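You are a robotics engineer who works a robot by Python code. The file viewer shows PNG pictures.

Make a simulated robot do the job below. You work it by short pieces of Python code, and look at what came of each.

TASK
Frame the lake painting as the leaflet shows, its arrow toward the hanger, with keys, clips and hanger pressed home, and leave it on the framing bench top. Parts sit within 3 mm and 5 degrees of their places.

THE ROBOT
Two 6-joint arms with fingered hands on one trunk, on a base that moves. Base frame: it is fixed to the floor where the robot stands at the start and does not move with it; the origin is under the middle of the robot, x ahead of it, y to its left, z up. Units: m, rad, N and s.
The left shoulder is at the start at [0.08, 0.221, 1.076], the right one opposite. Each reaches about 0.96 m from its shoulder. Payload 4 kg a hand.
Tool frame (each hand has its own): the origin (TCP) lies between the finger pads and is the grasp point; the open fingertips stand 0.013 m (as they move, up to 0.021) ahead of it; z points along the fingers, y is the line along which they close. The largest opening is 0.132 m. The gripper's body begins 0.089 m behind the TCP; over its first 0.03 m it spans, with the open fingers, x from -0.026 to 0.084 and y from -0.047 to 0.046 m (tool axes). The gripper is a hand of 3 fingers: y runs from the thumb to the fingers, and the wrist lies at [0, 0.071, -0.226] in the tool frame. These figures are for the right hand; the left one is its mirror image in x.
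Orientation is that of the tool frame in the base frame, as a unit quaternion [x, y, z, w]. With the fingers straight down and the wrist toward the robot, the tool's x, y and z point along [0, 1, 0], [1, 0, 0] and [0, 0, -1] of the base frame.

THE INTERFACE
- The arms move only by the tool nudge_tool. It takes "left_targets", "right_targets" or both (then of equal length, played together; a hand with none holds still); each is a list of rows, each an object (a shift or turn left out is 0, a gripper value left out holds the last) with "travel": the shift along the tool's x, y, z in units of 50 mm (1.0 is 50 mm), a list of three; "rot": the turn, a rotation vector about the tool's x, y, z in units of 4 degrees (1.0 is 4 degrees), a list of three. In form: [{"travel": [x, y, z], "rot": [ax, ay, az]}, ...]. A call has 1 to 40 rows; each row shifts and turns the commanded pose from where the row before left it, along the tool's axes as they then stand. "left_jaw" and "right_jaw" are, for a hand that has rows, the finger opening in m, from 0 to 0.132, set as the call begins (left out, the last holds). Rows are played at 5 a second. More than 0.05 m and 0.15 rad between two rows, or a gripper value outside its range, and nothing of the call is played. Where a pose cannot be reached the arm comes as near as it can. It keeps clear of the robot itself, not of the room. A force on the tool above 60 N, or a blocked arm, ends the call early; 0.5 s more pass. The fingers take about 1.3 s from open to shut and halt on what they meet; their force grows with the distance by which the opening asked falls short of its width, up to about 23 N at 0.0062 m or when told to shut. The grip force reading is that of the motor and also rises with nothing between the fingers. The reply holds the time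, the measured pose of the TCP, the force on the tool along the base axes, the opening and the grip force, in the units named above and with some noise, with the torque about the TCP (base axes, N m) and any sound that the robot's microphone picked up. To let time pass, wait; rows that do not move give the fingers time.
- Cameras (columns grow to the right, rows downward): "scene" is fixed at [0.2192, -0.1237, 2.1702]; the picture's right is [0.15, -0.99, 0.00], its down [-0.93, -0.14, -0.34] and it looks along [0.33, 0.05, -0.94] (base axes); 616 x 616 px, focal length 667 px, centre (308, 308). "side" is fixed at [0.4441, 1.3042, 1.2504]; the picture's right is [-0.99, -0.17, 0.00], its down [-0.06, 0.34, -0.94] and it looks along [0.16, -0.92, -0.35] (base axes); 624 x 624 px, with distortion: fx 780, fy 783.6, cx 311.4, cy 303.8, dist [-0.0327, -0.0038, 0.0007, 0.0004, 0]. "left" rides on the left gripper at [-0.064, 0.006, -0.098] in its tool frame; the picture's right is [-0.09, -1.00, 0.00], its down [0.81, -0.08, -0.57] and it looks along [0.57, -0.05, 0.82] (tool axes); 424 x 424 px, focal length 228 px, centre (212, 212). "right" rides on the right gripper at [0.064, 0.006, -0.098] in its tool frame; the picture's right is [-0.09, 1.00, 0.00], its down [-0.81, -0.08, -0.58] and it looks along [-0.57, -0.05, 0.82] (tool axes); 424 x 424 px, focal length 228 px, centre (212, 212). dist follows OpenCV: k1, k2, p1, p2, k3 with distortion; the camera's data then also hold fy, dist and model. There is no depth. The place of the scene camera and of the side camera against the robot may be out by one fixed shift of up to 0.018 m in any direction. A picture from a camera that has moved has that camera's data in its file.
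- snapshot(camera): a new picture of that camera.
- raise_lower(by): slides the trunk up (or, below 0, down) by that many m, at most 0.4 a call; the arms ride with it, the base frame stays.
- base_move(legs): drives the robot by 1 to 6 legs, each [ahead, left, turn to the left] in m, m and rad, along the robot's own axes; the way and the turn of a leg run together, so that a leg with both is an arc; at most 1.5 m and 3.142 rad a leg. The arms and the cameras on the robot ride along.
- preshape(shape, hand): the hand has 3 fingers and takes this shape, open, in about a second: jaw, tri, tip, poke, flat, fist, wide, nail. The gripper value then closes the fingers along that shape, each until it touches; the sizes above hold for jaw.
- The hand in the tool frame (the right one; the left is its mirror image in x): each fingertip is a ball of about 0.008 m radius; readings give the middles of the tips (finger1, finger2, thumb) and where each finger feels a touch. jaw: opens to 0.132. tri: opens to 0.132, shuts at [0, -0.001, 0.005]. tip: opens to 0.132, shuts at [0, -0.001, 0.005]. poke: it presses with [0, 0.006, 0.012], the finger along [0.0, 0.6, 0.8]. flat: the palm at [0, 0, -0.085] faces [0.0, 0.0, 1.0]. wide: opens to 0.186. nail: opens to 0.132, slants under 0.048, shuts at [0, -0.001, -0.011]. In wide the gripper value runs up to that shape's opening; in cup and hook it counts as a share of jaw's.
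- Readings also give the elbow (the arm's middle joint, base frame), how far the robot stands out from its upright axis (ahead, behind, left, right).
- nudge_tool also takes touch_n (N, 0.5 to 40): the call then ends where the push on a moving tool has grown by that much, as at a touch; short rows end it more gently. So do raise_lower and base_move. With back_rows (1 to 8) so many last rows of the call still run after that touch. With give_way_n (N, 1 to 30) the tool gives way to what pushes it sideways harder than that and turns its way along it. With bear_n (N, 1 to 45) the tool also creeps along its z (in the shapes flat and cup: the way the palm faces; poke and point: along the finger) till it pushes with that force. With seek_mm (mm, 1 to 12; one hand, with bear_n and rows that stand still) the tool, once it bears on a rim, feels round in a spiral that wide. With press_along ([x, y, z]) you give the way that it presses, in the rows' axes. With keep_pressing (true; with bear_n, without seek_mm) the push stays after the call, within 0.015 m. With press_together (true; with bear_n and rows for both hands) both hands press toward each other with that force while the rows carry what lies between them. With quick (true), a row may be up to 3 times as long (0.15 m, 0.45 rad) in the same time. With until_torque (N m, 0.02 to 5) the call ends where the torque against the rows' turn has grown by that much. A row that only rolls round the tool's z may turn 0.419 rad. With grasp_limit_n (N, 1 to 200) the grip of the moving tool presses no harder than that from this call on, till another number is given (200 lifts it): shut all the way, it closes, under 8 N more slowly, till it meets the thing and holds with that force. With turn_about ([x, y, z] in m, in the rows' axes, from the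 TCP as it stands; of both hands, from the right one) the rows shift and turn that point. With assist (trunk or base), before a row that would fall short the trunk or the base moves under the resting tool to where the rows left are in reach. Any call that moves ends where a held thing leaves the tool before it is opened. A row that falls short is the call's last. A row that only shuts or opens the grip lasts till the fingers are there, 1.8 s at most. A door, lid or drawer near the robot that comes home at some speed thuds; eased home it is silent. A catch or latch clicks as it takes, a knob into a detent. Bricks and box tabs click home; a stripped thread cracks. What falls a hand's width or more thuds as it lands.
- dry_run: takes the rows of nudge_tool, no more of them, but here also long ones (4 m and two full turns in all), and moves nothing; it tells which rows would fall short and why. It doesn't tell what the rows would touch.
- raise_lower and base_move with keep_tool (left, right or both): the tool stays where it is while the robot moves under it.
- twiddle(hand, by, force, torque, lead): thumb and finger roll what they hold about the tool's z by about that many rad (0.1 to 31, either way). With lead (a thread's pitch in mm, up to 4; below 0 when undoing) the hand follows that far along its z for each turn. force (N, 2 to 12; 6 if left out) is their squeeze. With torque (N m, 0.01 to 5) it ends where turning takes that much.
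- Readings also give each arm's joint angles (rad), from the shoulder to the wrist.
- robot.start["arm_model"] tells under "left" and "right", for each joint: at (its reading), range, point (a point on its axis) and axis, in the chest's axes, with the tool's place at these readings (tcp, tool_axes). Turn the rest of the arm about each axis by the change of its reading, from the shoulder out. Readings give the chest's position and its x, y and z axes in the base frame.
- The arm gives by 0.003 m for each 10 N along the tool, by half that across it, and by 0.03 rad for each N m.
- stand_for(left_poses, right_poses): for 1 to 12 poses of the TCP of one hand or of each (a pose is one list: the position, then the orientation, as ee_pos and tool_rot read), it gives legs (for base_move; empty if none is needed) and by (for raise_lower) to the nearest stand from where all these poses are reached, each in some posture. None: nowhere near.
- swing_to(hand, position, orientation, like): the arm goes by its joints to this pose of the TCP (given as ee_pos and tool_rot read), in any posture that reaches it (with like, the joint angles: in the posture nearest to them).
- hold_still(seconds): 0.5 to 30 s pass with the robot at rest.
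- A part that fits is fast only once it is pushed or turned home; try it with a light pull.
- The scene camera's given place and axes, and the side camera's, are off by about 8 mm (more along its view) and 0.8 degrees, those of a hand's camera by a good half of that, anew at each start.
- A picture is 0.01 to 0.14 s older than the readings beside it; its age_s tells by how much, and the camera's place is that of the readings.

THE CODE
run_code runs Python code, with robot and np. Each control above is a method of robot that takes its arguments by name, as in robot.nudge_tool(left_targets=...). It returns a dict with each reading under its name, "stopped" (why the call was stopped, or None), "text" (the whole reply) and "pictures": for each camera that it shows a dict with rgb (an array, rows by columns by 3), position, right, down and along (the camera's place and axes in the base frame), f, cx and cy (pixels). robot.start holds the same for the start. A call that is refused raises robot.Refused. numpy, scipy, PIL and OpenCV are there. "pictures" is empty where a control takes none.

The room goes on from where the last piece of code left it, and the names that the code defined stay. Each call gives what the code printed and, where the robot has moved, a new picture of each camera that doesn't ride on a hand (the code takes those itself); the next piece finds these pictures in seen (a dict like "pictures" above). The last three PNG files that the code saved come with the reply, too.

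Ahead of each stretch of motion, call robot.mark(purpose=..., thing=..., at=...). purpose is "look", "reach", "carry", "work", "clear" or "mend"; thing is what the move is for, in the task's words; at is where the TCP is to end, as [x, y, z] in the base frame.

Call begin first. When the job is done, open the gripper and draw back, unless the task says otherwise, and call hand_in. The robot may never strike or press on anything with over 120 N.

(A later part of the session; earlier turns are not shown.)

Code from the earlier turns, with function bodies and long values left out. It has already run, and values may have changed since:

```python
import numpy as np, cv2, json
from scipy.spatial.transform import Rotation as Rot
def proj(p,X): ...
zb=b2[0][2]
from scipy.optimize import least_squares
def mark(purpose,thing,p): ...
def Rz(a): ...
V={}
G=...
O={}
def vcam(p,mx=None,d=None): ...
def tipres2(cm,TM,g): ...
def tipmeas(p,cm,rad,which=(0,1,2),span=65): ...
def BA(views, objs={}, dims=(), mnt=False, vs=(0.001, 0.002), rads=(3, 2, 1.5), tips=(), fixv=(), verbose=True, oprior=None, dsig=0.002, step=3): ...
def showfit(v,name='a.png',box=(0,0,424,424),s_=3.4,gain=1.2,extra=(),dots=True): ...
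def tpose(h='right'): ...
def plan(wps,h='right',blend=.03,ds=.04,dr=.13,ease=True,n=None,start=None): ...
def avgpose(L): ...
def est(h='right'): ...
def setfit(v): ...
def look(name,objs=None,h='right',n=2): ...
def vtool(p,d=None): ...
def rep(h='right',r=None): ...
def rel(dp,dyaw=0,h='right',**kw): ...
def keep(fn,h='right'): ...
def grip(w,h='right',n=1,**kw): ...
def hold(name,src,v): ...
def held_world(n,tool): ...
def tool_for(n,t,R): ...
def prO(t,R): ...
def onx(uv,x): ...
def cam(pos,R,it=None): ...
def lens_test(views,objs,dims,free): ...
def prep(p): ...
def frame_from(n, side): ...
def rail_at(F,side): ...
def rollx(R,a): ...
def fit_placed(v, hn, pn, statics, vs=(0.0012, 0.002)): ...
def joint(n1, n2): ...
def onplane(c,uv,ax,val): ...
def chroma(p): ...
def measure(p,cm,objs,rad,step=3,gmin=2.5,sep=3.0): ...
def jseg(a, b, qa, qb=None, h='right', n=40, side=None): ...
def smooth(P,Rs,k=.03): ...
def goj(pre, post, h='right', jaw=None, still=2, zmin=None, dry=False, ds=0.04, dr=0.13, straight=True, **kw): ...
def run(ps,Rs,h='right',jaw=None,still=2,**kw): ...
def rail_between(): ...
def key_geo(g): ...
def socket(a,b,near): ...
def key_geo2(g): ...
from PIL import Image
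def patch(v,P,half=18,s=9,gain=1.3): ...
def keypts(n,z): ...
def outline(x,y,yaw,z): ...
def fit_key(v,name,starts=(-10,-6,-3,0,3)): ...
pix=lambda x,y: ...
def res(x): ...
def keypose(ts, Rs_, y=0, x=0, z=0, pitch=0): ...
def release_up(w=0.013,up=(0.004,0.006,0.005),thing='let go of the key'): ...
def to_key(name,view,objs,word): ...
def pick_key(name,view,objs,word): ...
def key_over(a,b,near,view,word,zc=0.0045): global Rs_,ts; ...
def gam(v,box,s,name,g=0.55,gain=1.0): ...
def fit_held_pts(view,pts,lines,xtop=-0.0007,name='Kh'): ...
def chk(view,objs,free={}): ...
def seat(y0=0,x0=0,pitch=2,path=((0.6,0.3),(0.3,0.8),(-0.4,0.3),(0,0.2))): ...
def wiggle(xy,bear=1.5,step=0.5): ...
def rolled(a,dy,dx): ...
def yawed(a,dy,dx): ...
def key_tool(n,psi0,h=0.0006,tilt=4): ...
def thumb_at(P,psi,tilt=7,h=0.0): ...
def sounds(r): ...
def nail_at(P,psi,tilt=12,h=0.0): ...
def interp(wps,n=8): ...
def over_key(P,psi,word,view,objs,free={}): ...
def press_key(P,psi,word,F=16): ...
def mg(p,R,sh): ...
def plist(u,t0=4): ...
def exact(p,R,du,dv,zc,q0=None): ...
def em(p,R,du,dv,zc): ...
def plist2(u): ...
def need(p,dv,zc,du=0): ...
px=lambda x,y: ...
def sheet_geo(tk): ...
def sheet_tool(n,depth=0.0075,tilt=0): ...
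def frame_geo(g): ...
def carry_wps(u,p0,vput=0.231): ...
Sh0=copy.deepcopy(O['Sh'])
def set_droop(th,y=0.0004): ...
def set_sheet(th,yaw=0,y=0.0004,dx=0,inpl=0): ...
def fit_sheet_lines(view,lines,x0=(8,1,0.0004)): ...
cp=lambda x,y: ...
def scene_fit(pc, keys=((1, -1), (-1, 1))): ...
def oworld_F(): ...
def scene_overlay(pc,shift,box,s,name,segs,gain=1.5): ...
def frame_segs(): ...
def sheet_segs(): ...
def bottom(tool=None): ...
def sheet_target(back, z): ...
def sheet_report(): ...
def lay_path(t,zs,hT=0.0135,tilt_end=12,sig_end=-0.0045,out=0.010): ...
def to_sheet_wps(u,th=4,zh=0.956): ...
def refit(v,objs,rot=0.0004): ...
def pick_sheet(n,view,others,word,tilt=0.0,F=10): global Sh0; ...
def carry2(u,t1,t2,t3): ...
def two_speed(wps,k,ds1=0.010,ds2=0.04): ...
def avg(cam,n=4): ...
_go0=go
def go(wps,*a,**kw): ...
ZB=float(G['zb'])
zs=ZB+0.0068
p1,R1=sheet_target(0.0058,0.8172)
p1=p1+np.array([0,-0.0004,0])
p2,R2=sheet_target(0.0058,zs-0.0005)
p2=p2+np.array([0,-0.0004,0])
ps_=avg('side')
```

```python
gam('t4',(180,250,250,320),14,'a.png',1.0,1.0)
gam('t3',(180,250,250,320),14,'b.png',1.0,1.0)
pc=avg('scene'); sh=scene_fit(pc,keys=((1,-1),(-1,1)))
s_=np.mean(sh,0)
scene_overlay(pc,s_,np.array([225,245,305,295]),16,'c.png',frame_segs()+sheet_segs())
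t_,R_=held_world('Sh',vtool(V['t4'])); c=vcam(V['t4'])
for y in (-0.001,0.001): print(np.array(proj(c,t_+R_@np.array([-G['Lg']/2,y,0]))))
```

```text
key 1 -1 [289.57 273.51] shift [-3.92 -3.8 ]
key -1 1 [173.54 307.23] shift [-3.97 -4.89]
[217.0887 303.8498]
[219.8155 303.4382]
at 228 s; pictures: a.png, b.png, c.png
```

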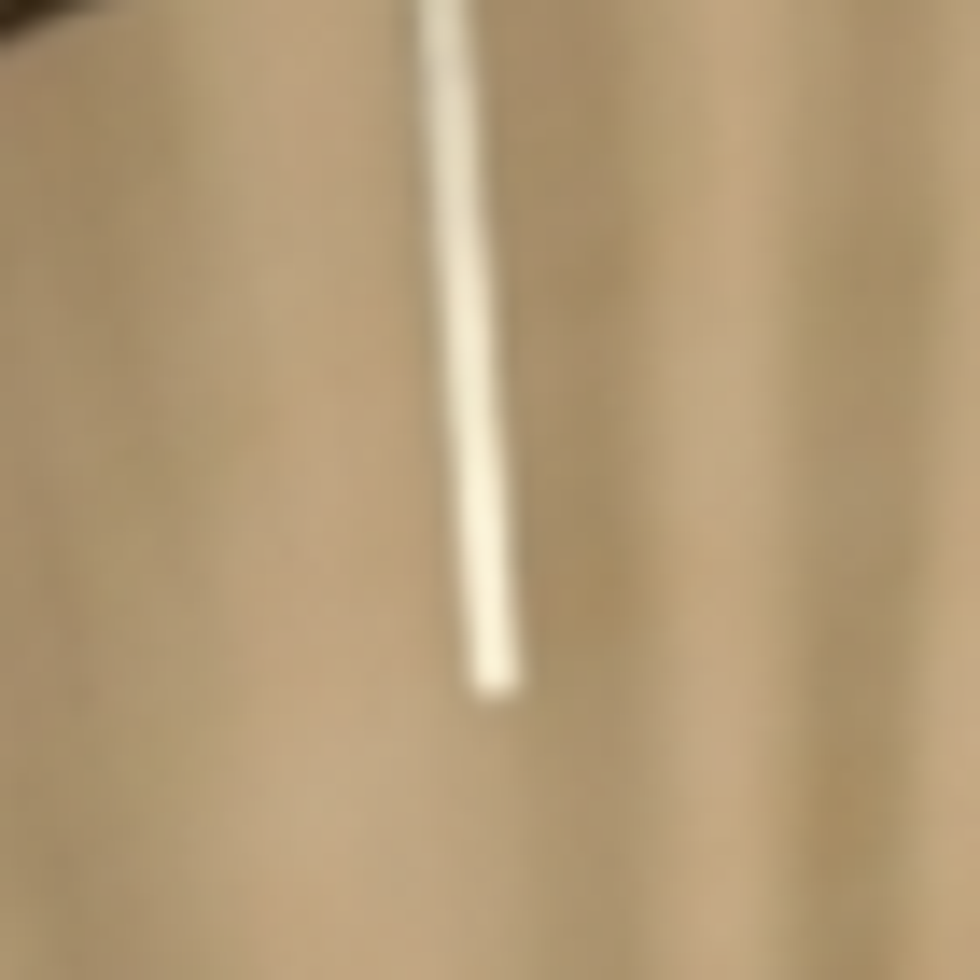

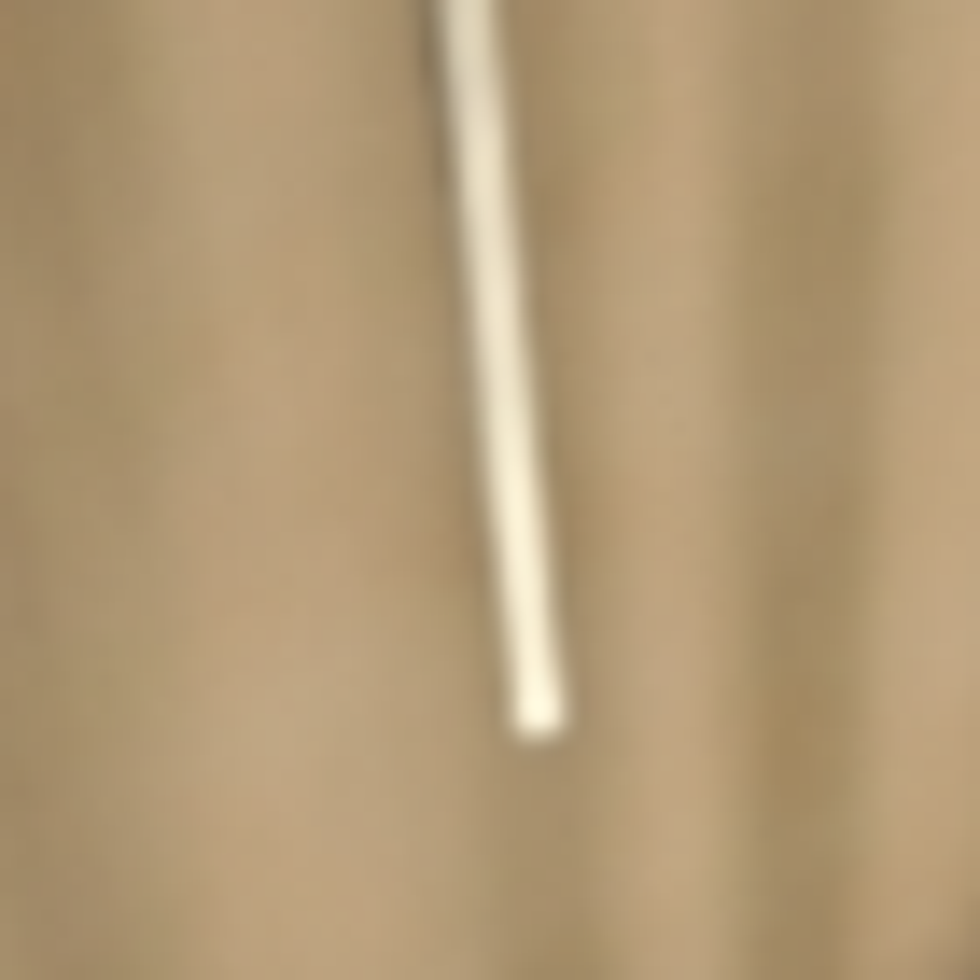

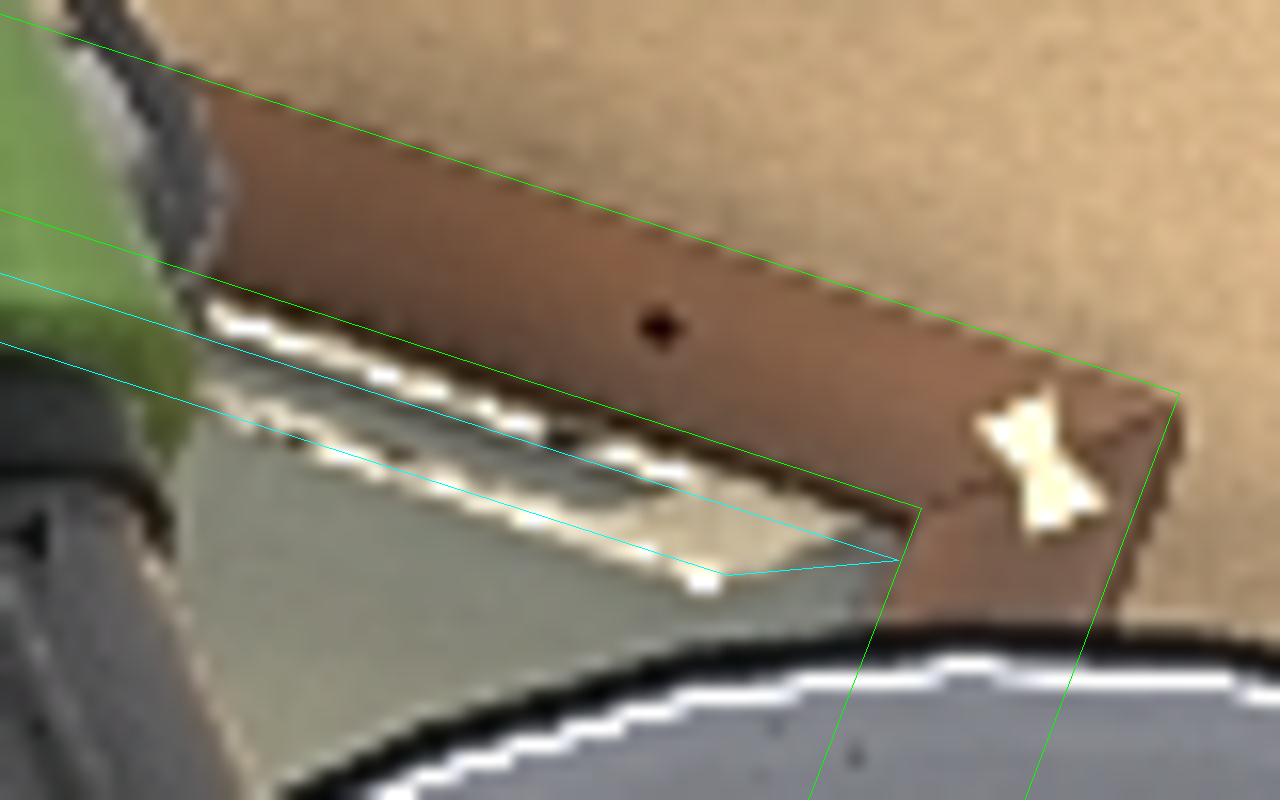

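```python
tF,RF=oworld_F()
def Fp(x,y,z=None): return tF+RF@np.array([x,y,G['H'] if z is None else z])
a_,b_=G['Ls']/2-G['ys'],G['Ll']/2-G['ys']; ah,bh=G['Ls']/2-G['yh'],G['Ll']/2-G['yh']
sp=lambda x,y:np.array([180+x/8-0.5,195+y/8-0.5])
obs=[(Fp(a_,b_),sp(175,897)),(Fp(-a_,b_),sp(925,998)),(Fp(-a_,-b_),sp(1277,665)),(Fp(a_,-b_),sp(600,590)),(Fp(0,bh),sp(540,946)),(Fp(-ah,G['hs']),sp(1033,898)),(Fp(-ah,-G['hs']),sp(1196,746)),(Fp(0,-bh),sp(936,623)),(Fp(ah,-G['hs']),sp(500,661))]
for P,q in obs: print(np.round(q-np.array(proj(ps_,P)),2))
scene_overlay(ps_,np.zeros(2),np.array([200,205,300,315]),13,'a.png',[],gain=2.0)
gam('t4',(150,0,260,130),10,'b.png',1.0,1.0)
print([k for k in V if k[0] in 'st'])
```

```text
[-5.31 -0.65]
[-5.01 -0.9 ]
[-3.96 -1.13]
[-5.62 -0.81]
[-5.16 -1.  ]
[-4.79 -1.15]
[-4.22 -1.03]
[-4.5  -1.29]
[-4.75 -1.12]
['s0', 's1', 's2', 's3', 's4', 's5', 's6', 's7', 's8', 't0', 't1', 't2', 't3', 't4']
at 228 s; pictures: a.png, b.png
```

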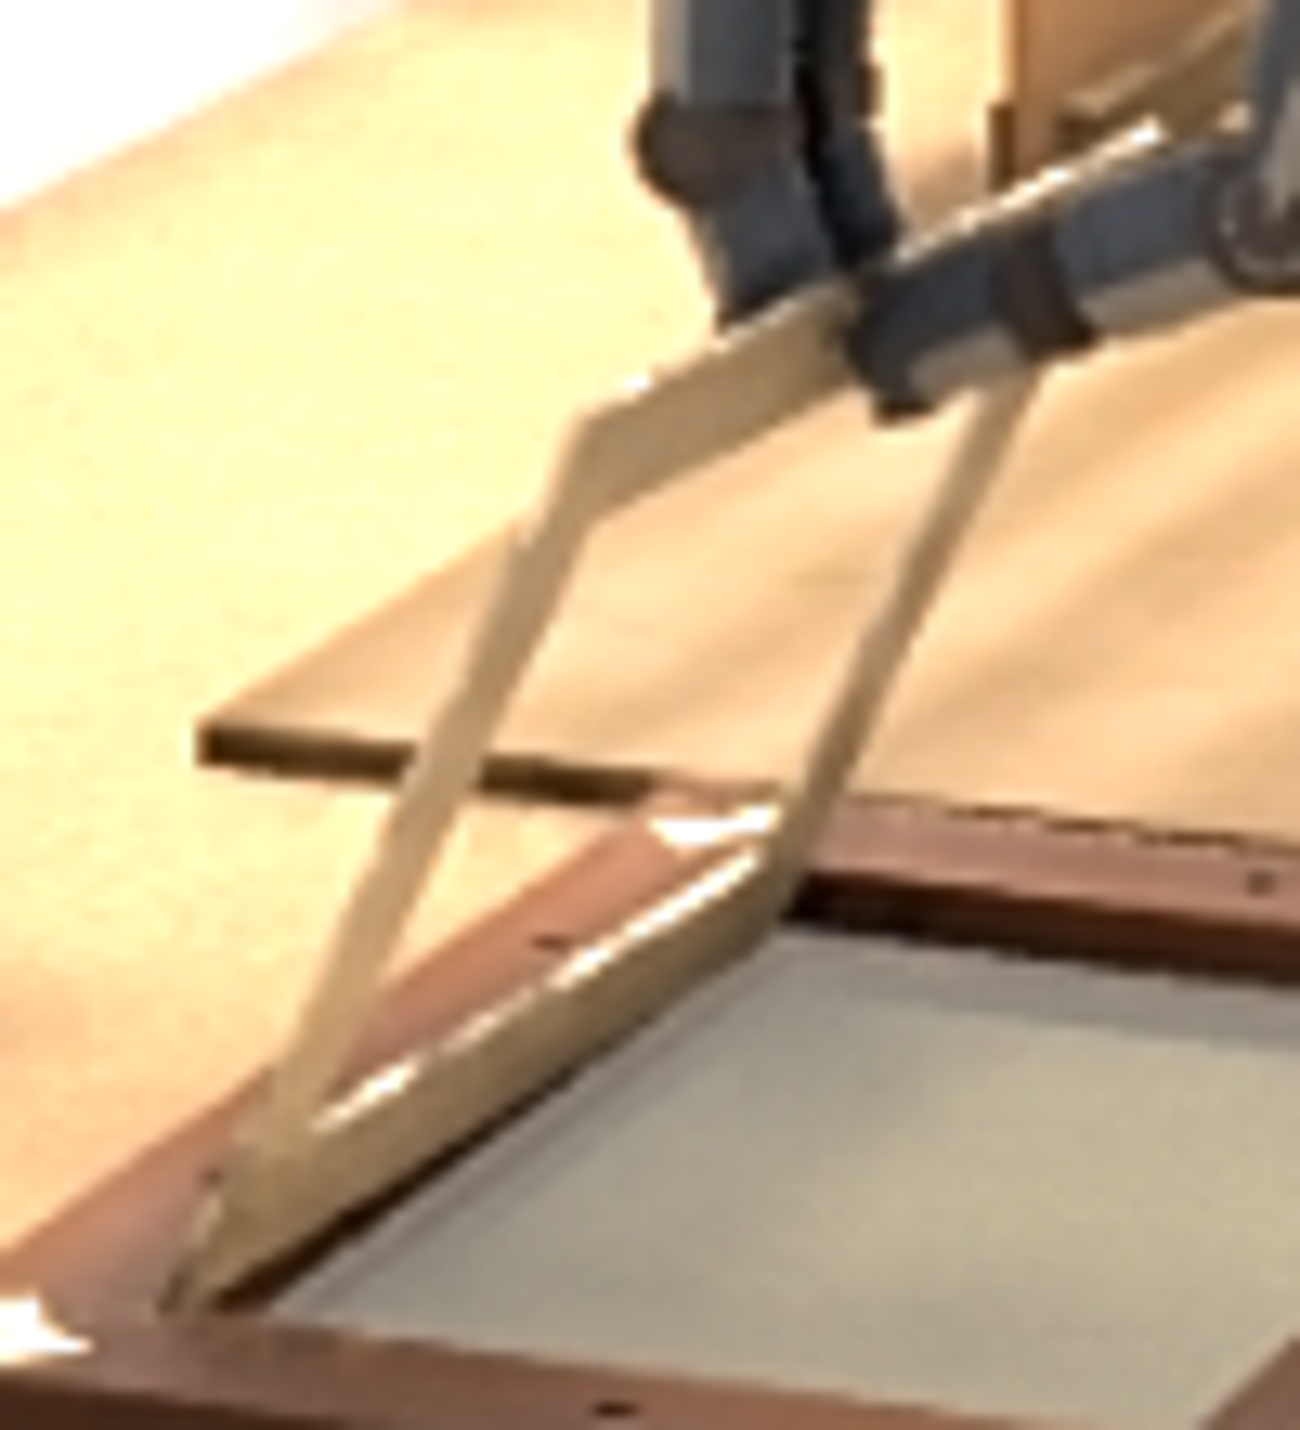

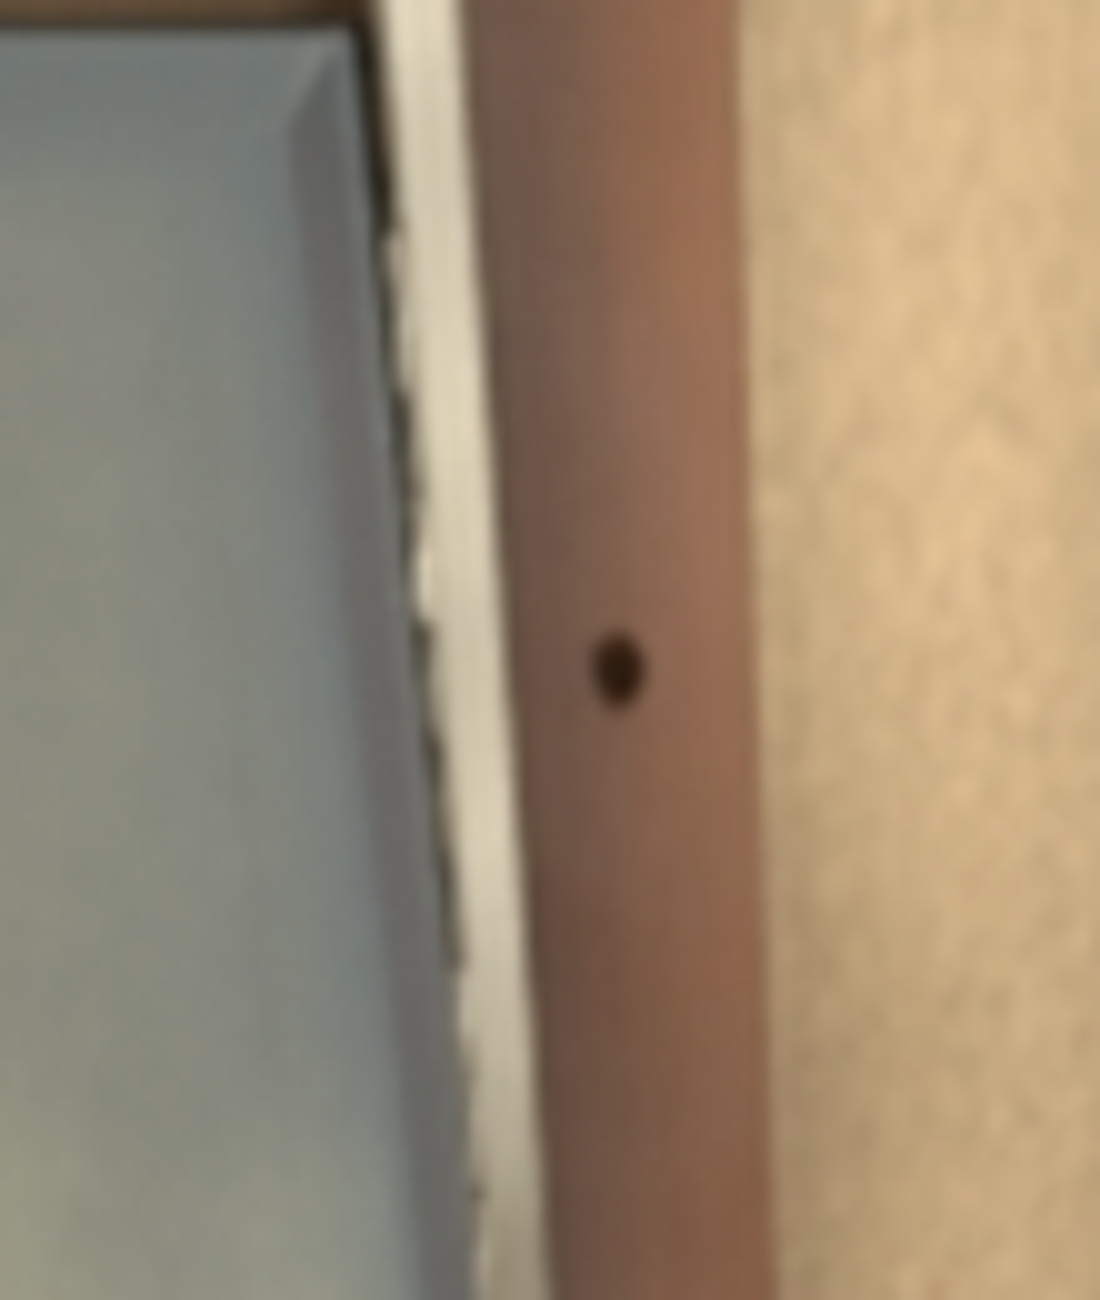

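```python
def corr_cam(p,x):
    q=dict(p); Rr=Rot.from_rotvec(x[:3]).as_matrix(); q['position']=p['position']+x[3:6]
    for k in ('right','down','along'): q[k]=Rr@p[k]
    return q
s=least_squares(lambda x:np.r_[np.concatenate([q-proj(corr_cam(ps_,x),P) for P,q in obs])/0.15,x[:3]/0.015,x[3:]/0.012],np.zeros(6),x_scale=0.01); SIDEX=s.x; print(np.round(SIDEX,4),np.round(s.fun[:18]*0.15,2))
sc=corr_cam(ps_,SIDEX)
def sheet6(x):
    # droop,yaw,inplane (deg), dx,y,dz (mm)
    Rr=Rot.from_rotvec([np.radians(x[0]),0,0]).as_matrix()@Rot.from_rotvec([0,0,np.radians(x[1])]).as_matrix()@Rot.from_rotvec([0,np.radians(x[2]),0]).as_matrix(); piv=np.array([0,x[4]*1e-3,0.004])
    t0=Sh0['x'][:3].copy(); t0[1]=x[4]*1e-3; t0[0]+=x[3]*1e-3; t0[2]+=x[5]*1e-3
    O['Sh']['x'][:]=np.r_[piv+Rr@(t0-piv),0,0,0]; O['Sh']['R0']=Rr@Sh0['R0']
l,h=G['Lg']/2,G['Hg']
s13=lambda x,y:np.array([200+x/13-0.5,205+y/13-0.5]); s16=lambda x,y:np.array([225+x/16-0.5,245+y/16-0.5]); h10=lambda x,y:np.array([150+x/10-0.5,y/10-0.5])
c4=vcam(V['t4']); tool4=vtool(V['t4'])
def dline(c,P,Q,q):
    a,b=proj(c,P),proj(c,Q); n=np.array([b[1]-a[1],a[0]-b[0]]); return n@(q-a)/np.linalg.norm(n)
def res(x):
    sheet6(x); t,R=held_world('Sh',tool4); W=lambda *p:t+R@np.array(p); o=[]
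    for P,q in [((l,0,0),s13(588,410)),((-l,0,0),s13(1160,125)),((l,0,h),s13(175,1315)),((-l,0,h),s13(775,925))]: o+=list((q-proj(sc,W(*P)))/0.6)
    for P,q in [((-l,0,0),s16(722,582)),((-l,0.0005,h),s16(868,522))]: o+=list((q-s_-proj(pc,W(*P)))/0.5)
    o+=list((np.array([215.0,299.36])-proj(c4,W(-l,0,0)))/0.4)
    for q in [h10(463,10),h10(505,650),h10(551,1280)]: o.append(dline(c4,W(0.06,0.001,0),W(-l,0.001,0),q)/0.5)
    o.append((W(l,-0.001,h)[2]-tF[2]-G['H'])/0.0004)
    o+=[x[3]/1.0,x[5]/2.0]
    return np.array(o)
s=least_squares(res,[4,0,2,0,0,0]); sheet6(s.x); print(np.round(s.x,2)); print(np.round(s.fun,1)); sheet_report()
gam('t1',(180,250,250,320),14,'b.png',1.0,1.0)
V['t4']['objs']=['F','Sh']; showfit('t4','a.png')
```

```text
[-0.0002 -0.0012 -0.0043  0.0005 -0.0094 -0.0059] [ 0.26  0.13 -0.24  0.07  0.33  0.07 -0.74  0.2   0.02 -0.14 -0.18 -0.1   0.17  0.12  0.09 -0.19  0.29 -0.16]
[ 4.24  2.41  2.46  0.76  0.09 -0.93]
[ 0.1  0.7  0.5  0.1  0.9 -0.4  1.6 -2.1 -0.2 -0.9  0.2 -0.1 -0.2 -1.1  0.2 -0.3  0.2 -0.6  0.8 -0.5]
BL to far wall 2.8 side gap -4.8 above rail top 0.2
BR to far wall 1.8 side gap 7.8 above rail top -8.7
lean from upright 25.8
at 228 s; pictures: b.png, a.png
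```

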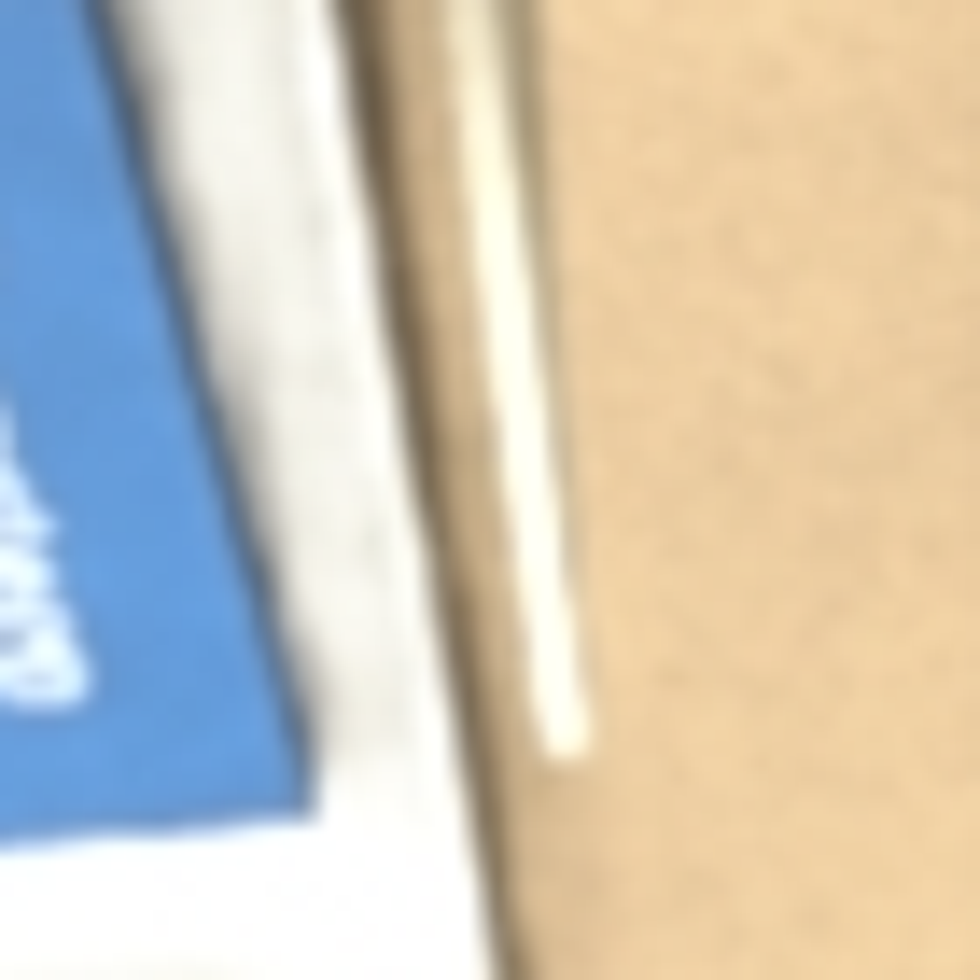

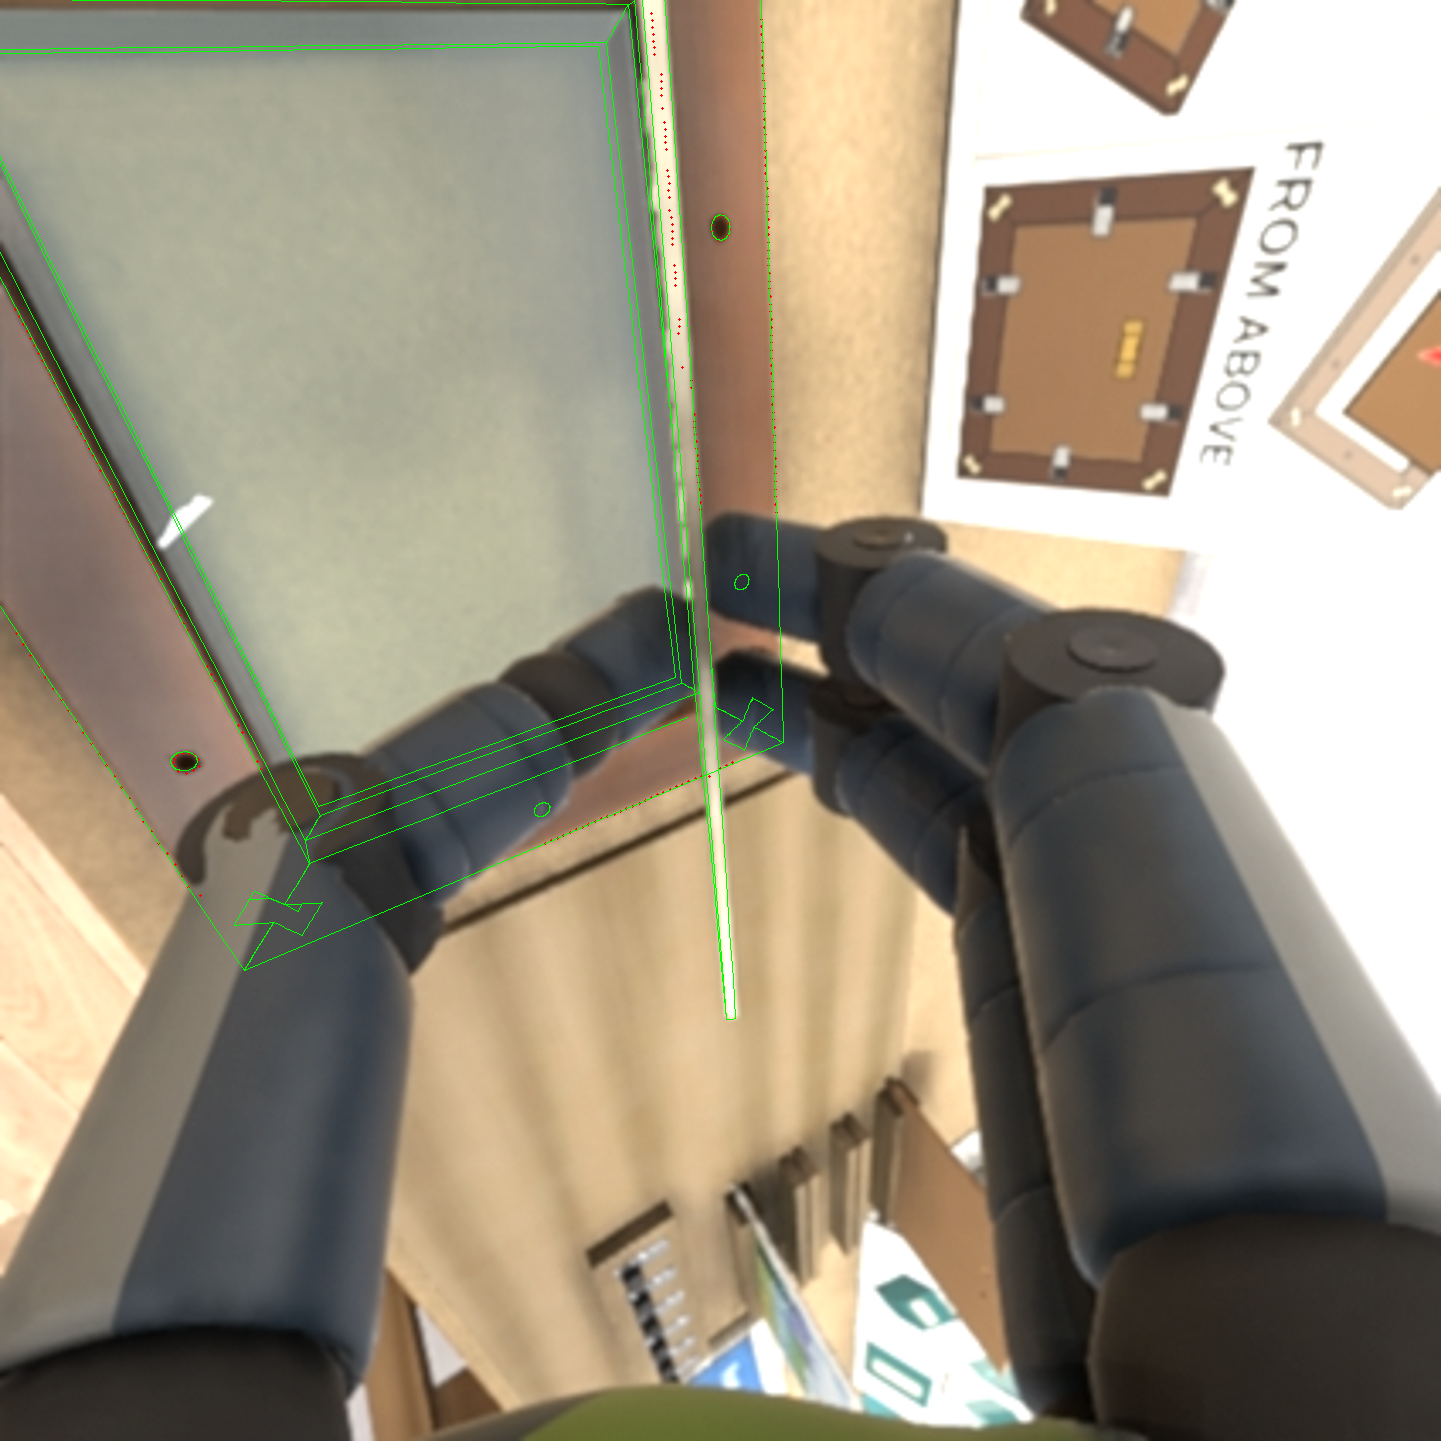

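```python
p0,R0=est()
pa=p0+np.array([0,-0.0015,0.002]); pb=p0+np.array([0,-0.0072,0.0022])
mark('mend','mat',pb)
r=go([(pa,R0),(pb,R0)],ds=0.003,blend=0.0005,ease=False,still=2)
def sheet_look(name):
    global pc,ps_,s_
    look(name,['F'],n=4); V[name]['d']=np.zeros(6)
    BA([name],{},vs=(0.001,0.0004),step=2,rads=(3,2,1.5)); setfit(name); V[name]['objs']=['F','Sh']
    sheet_report()
    pc=avg('scene'); ps_=avg('side')
def sheet_pics(name):
    a=Image.new('RGB',(1500,1500))
    scene_overlay(pc,s_,np.array([245,255,295,290]),14,'t.png',frame_segs()+sheet_segs()); a.paste(Image.open('t.png'),(0,0))
    scene_overlay(pc,s_,np.array([245,255,295,290]),14,'t.png',[]); a.paste(Image.open('t.png'),(0,500))
    gam(name,(195,280,245,315),14,'t.png',1.0,1.0); a.paste(Image.open('t.png'),(0,1000))
    gam(name,(165,0,225,30),12,'t.png',1.0,1.0); a.paste(Image.open('t.png'),(720,1100))
    scene_overlay(corr_cam(ps_,SIDEX),np.zeros(2),np.array([205,205,295,315]),8.6,'t.png',sheet_segs(),gain=2.0); a.paste(Image.open('t.png'),(720,0))
    a.save('b.png')
    import os; os.remove('t.png')
sheet_look('t5'); sheet_pics('t5'); showfit('t5','a.png')
t_,R_=held_world('Sh',vtool(V['t5'])); print(proj(vcam(V['t5']),t_+R_@np.array([-l,0,0])))
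```

```text
check right rows 3 min margins [1.1  1.21 1.1  2.75 0.35 2.26] ik err 0.0000 max dq 0.01 end q [-0.75  0.06  1.47  0.11 -1.66  0.73]
t 229.3 right p [0.6838 0.227  0.9268] psi 1.5 F [-0.2  0.  -0.2] w 0.0 grip 9.9 stopped None
    {'right_touch': [[0.0123, 0.0014, 0.0034], [-0.0107, 0.0008, 0.0047], [0.0005, -0.0008, 0.0041]]}
   cam [0.6815 0.2268 0.9273] err mm [-1.2  0.  -0.2] deg [-0.06  0.1  -0.03]
t5 d [ 0.05  0.32 -0.46] [-0.    0.   -0.02] {'F': (216, 0.18)}
BL to far wall 2.9 side gap 2.1 above rail top 1.7
BR to far wall 2.0 side gap 0.8 above rail top -7.1
lean from upright 25.8
[215.0884 299.7936]
at 229 s; pictures: scene, side, b.png, a.png
```

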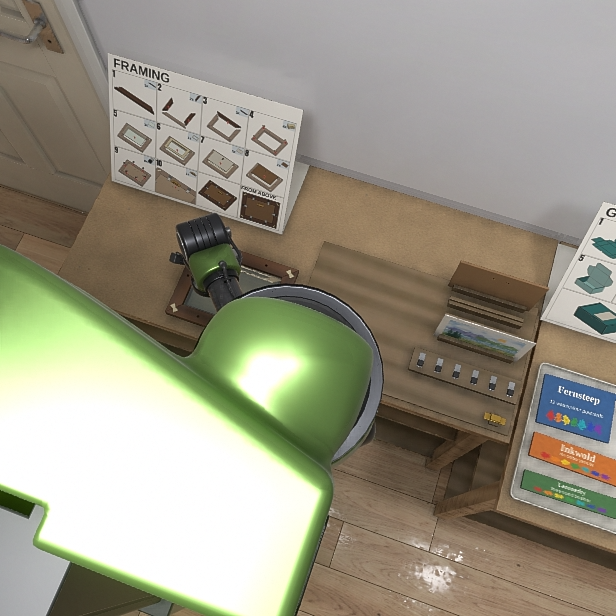

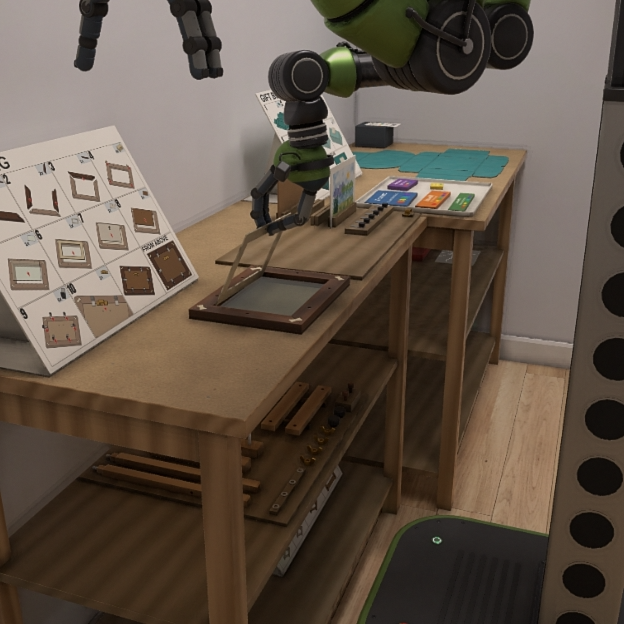

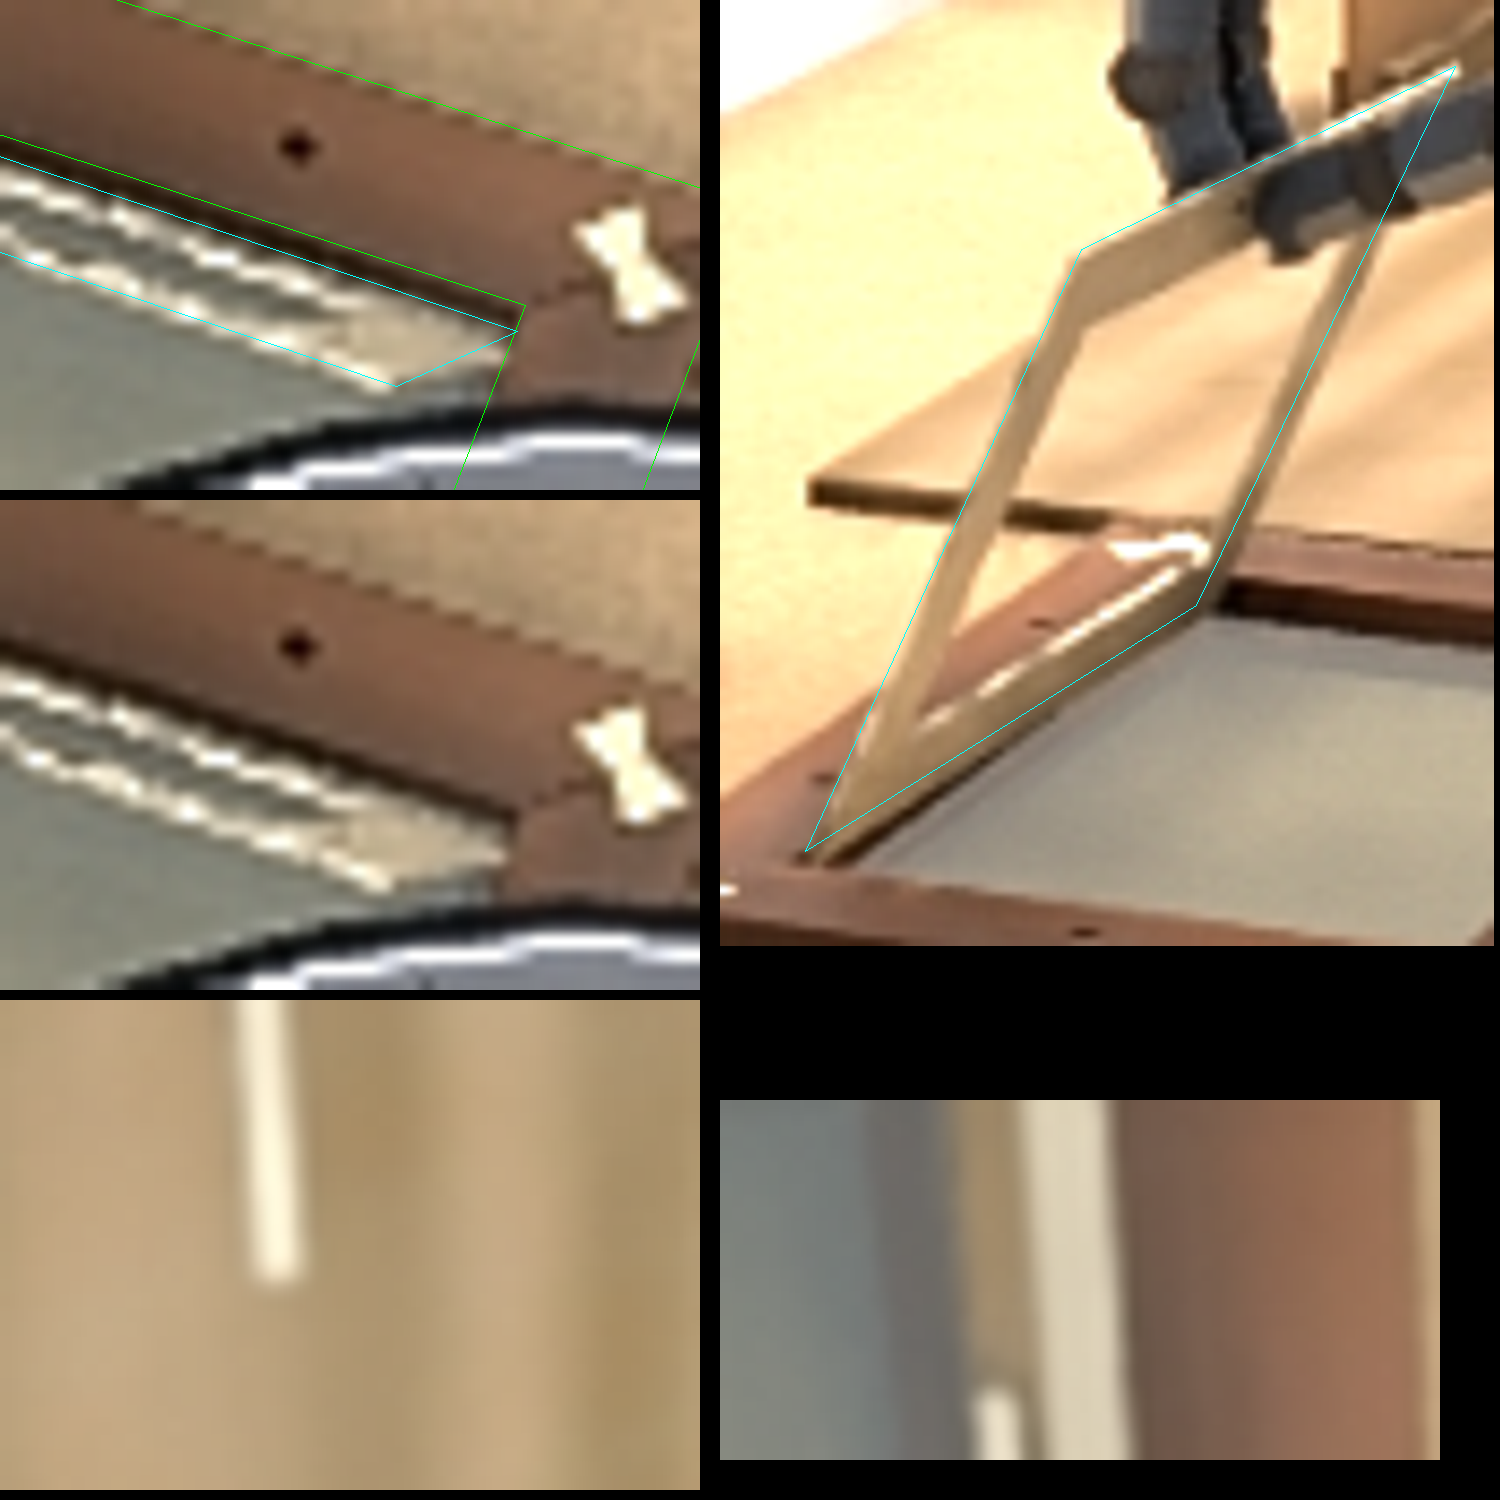

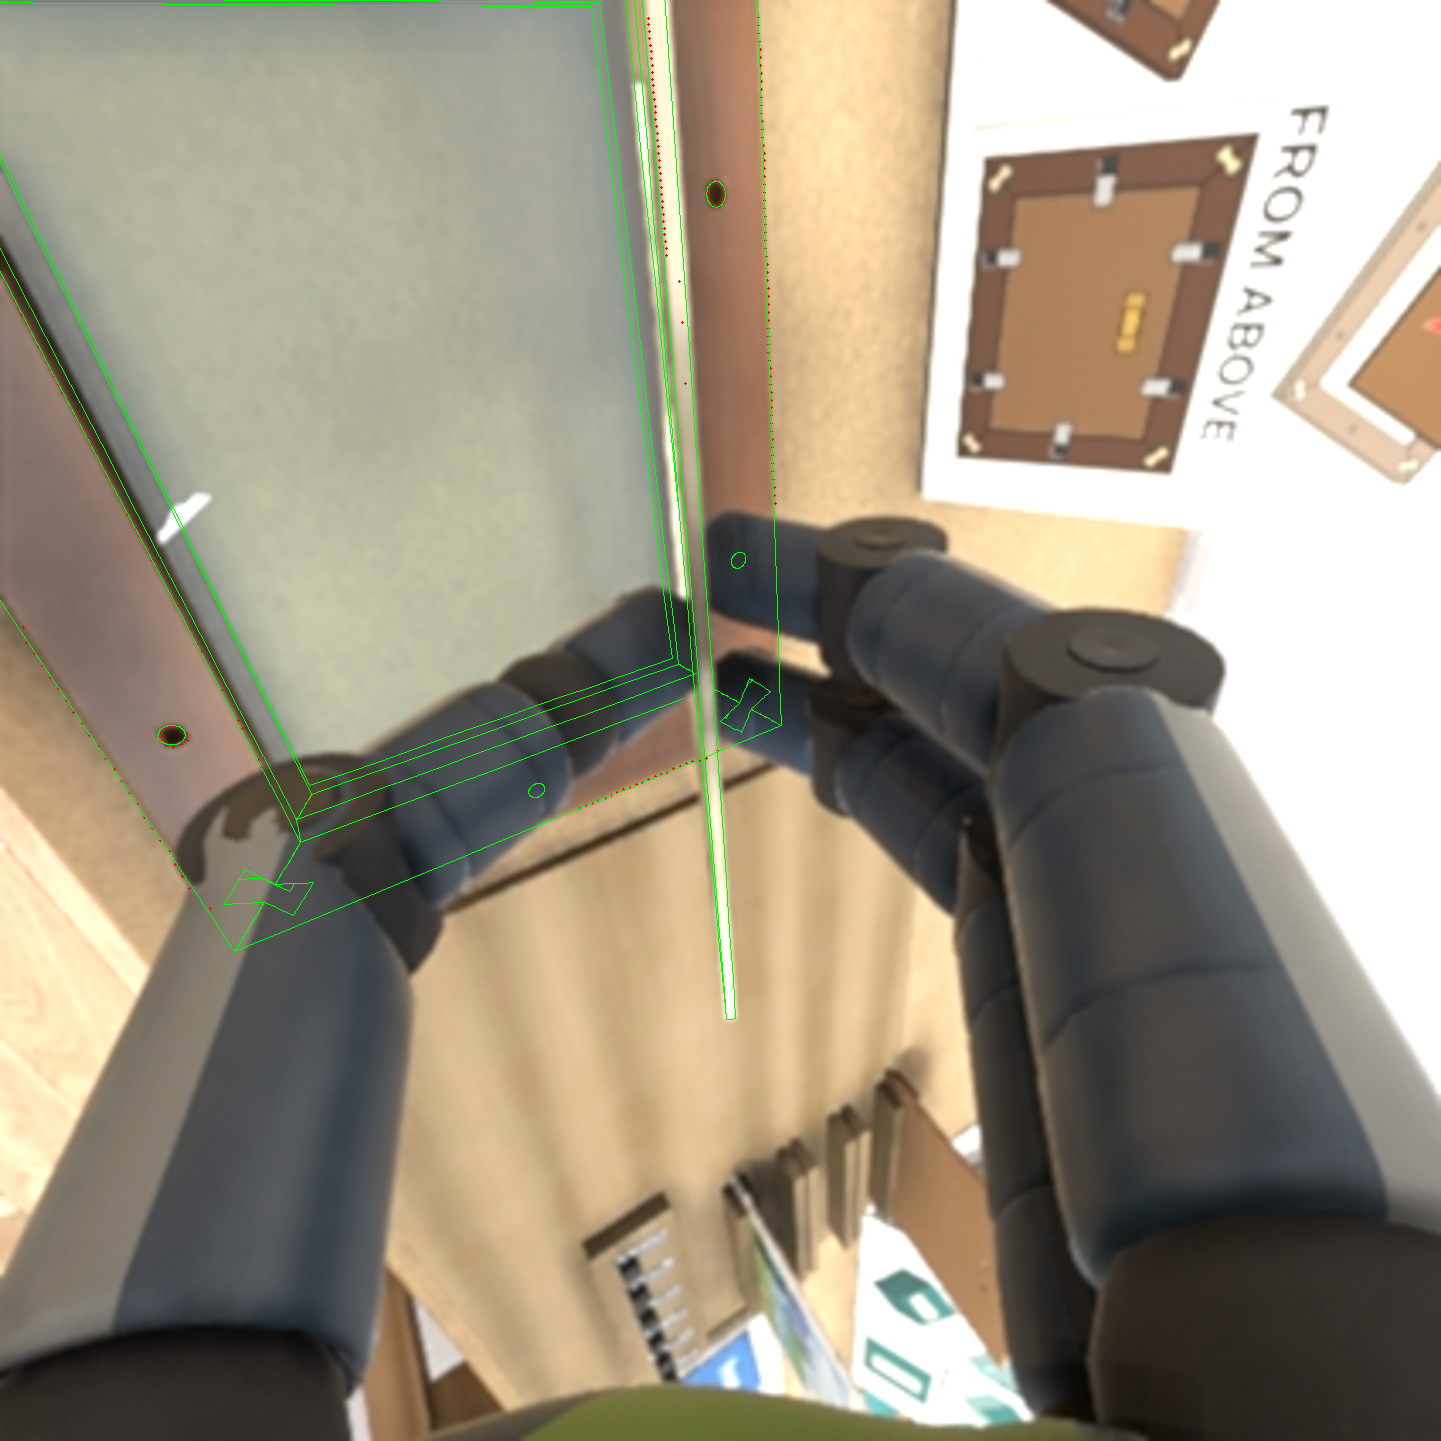

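```python
xs=s.x.copy(); xs[0]=5.5; sheet6(xs); sheet_report()
p1,R1=sheet_target(0.0045,zs+0.0012); p1=p1+np.array([0,-0.0009,0])
p2,R2=sheet_target(0.0045,zs+0.0002); p2=p2+np.array([0,-0.0006,0])
print(est()[0],p1,p2)
mark('mend','mat',p2)
r=go([(p1,R1),(p2,R2)],ds=0.002,dr=0.012,blend=0.0005,ease=False,touch_n=3,still=1)
sheet_look('t6'); sheet_pics('t6'); showfit('t6','a.png')
t_,R_=held_world('Sh',vtool(V['t6'])); print(proj(vcam(V['t6']),t_+R_@np.array([-l,0,0])))
```

```text
BL to far wall 5.2 side gap 2.2 above rail top 0.5
BR to far wall 4.6 side gap 0.8 above rail top -8.2
lean from upright 24.5
[0.6826 0.2271 0.9269] [0.683  0.2327 0.9228] [0.683  0.233  0.9218]
check right rows 5 min margins [1.09 1.21 1.1  2.75 0.34 2.23] ik err 0.0000 max dq 0.01 end q [-0.78  0.09  1.4   0.08 -1.66  0.77]
t 230.7 right p [0.6829 0.2326 0.9226] psi 3.0 F [ 0.8  0.3 -0.5] w 0.0 grip 9.7 stopped None
    {'right_touch': [[0.0131, 0.0016, 0.0045], [-0.0112, 0.0016, 0.0048], [0.001, -0.0007, 0.0037]]}
   cam [0.6827 0.2338 0.9225] err mm [-0.3  0.8  0.7] deg [ 0.09 -0.36  0.16]
t6 d [ 0.21 -0.07  0.28] [-0.   -0.01 -0.02] {'F': (295, 0.2)}
BL to far wall 4.2 side gap 1.7 above rail top -8.3
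BR to far wall 4.0 side gap 1.0 above rail top -8.4
lean from upright 24.7
[215.1938 299.887 ]
at 231 s; pictures: scene, side, b.png, a.png
```

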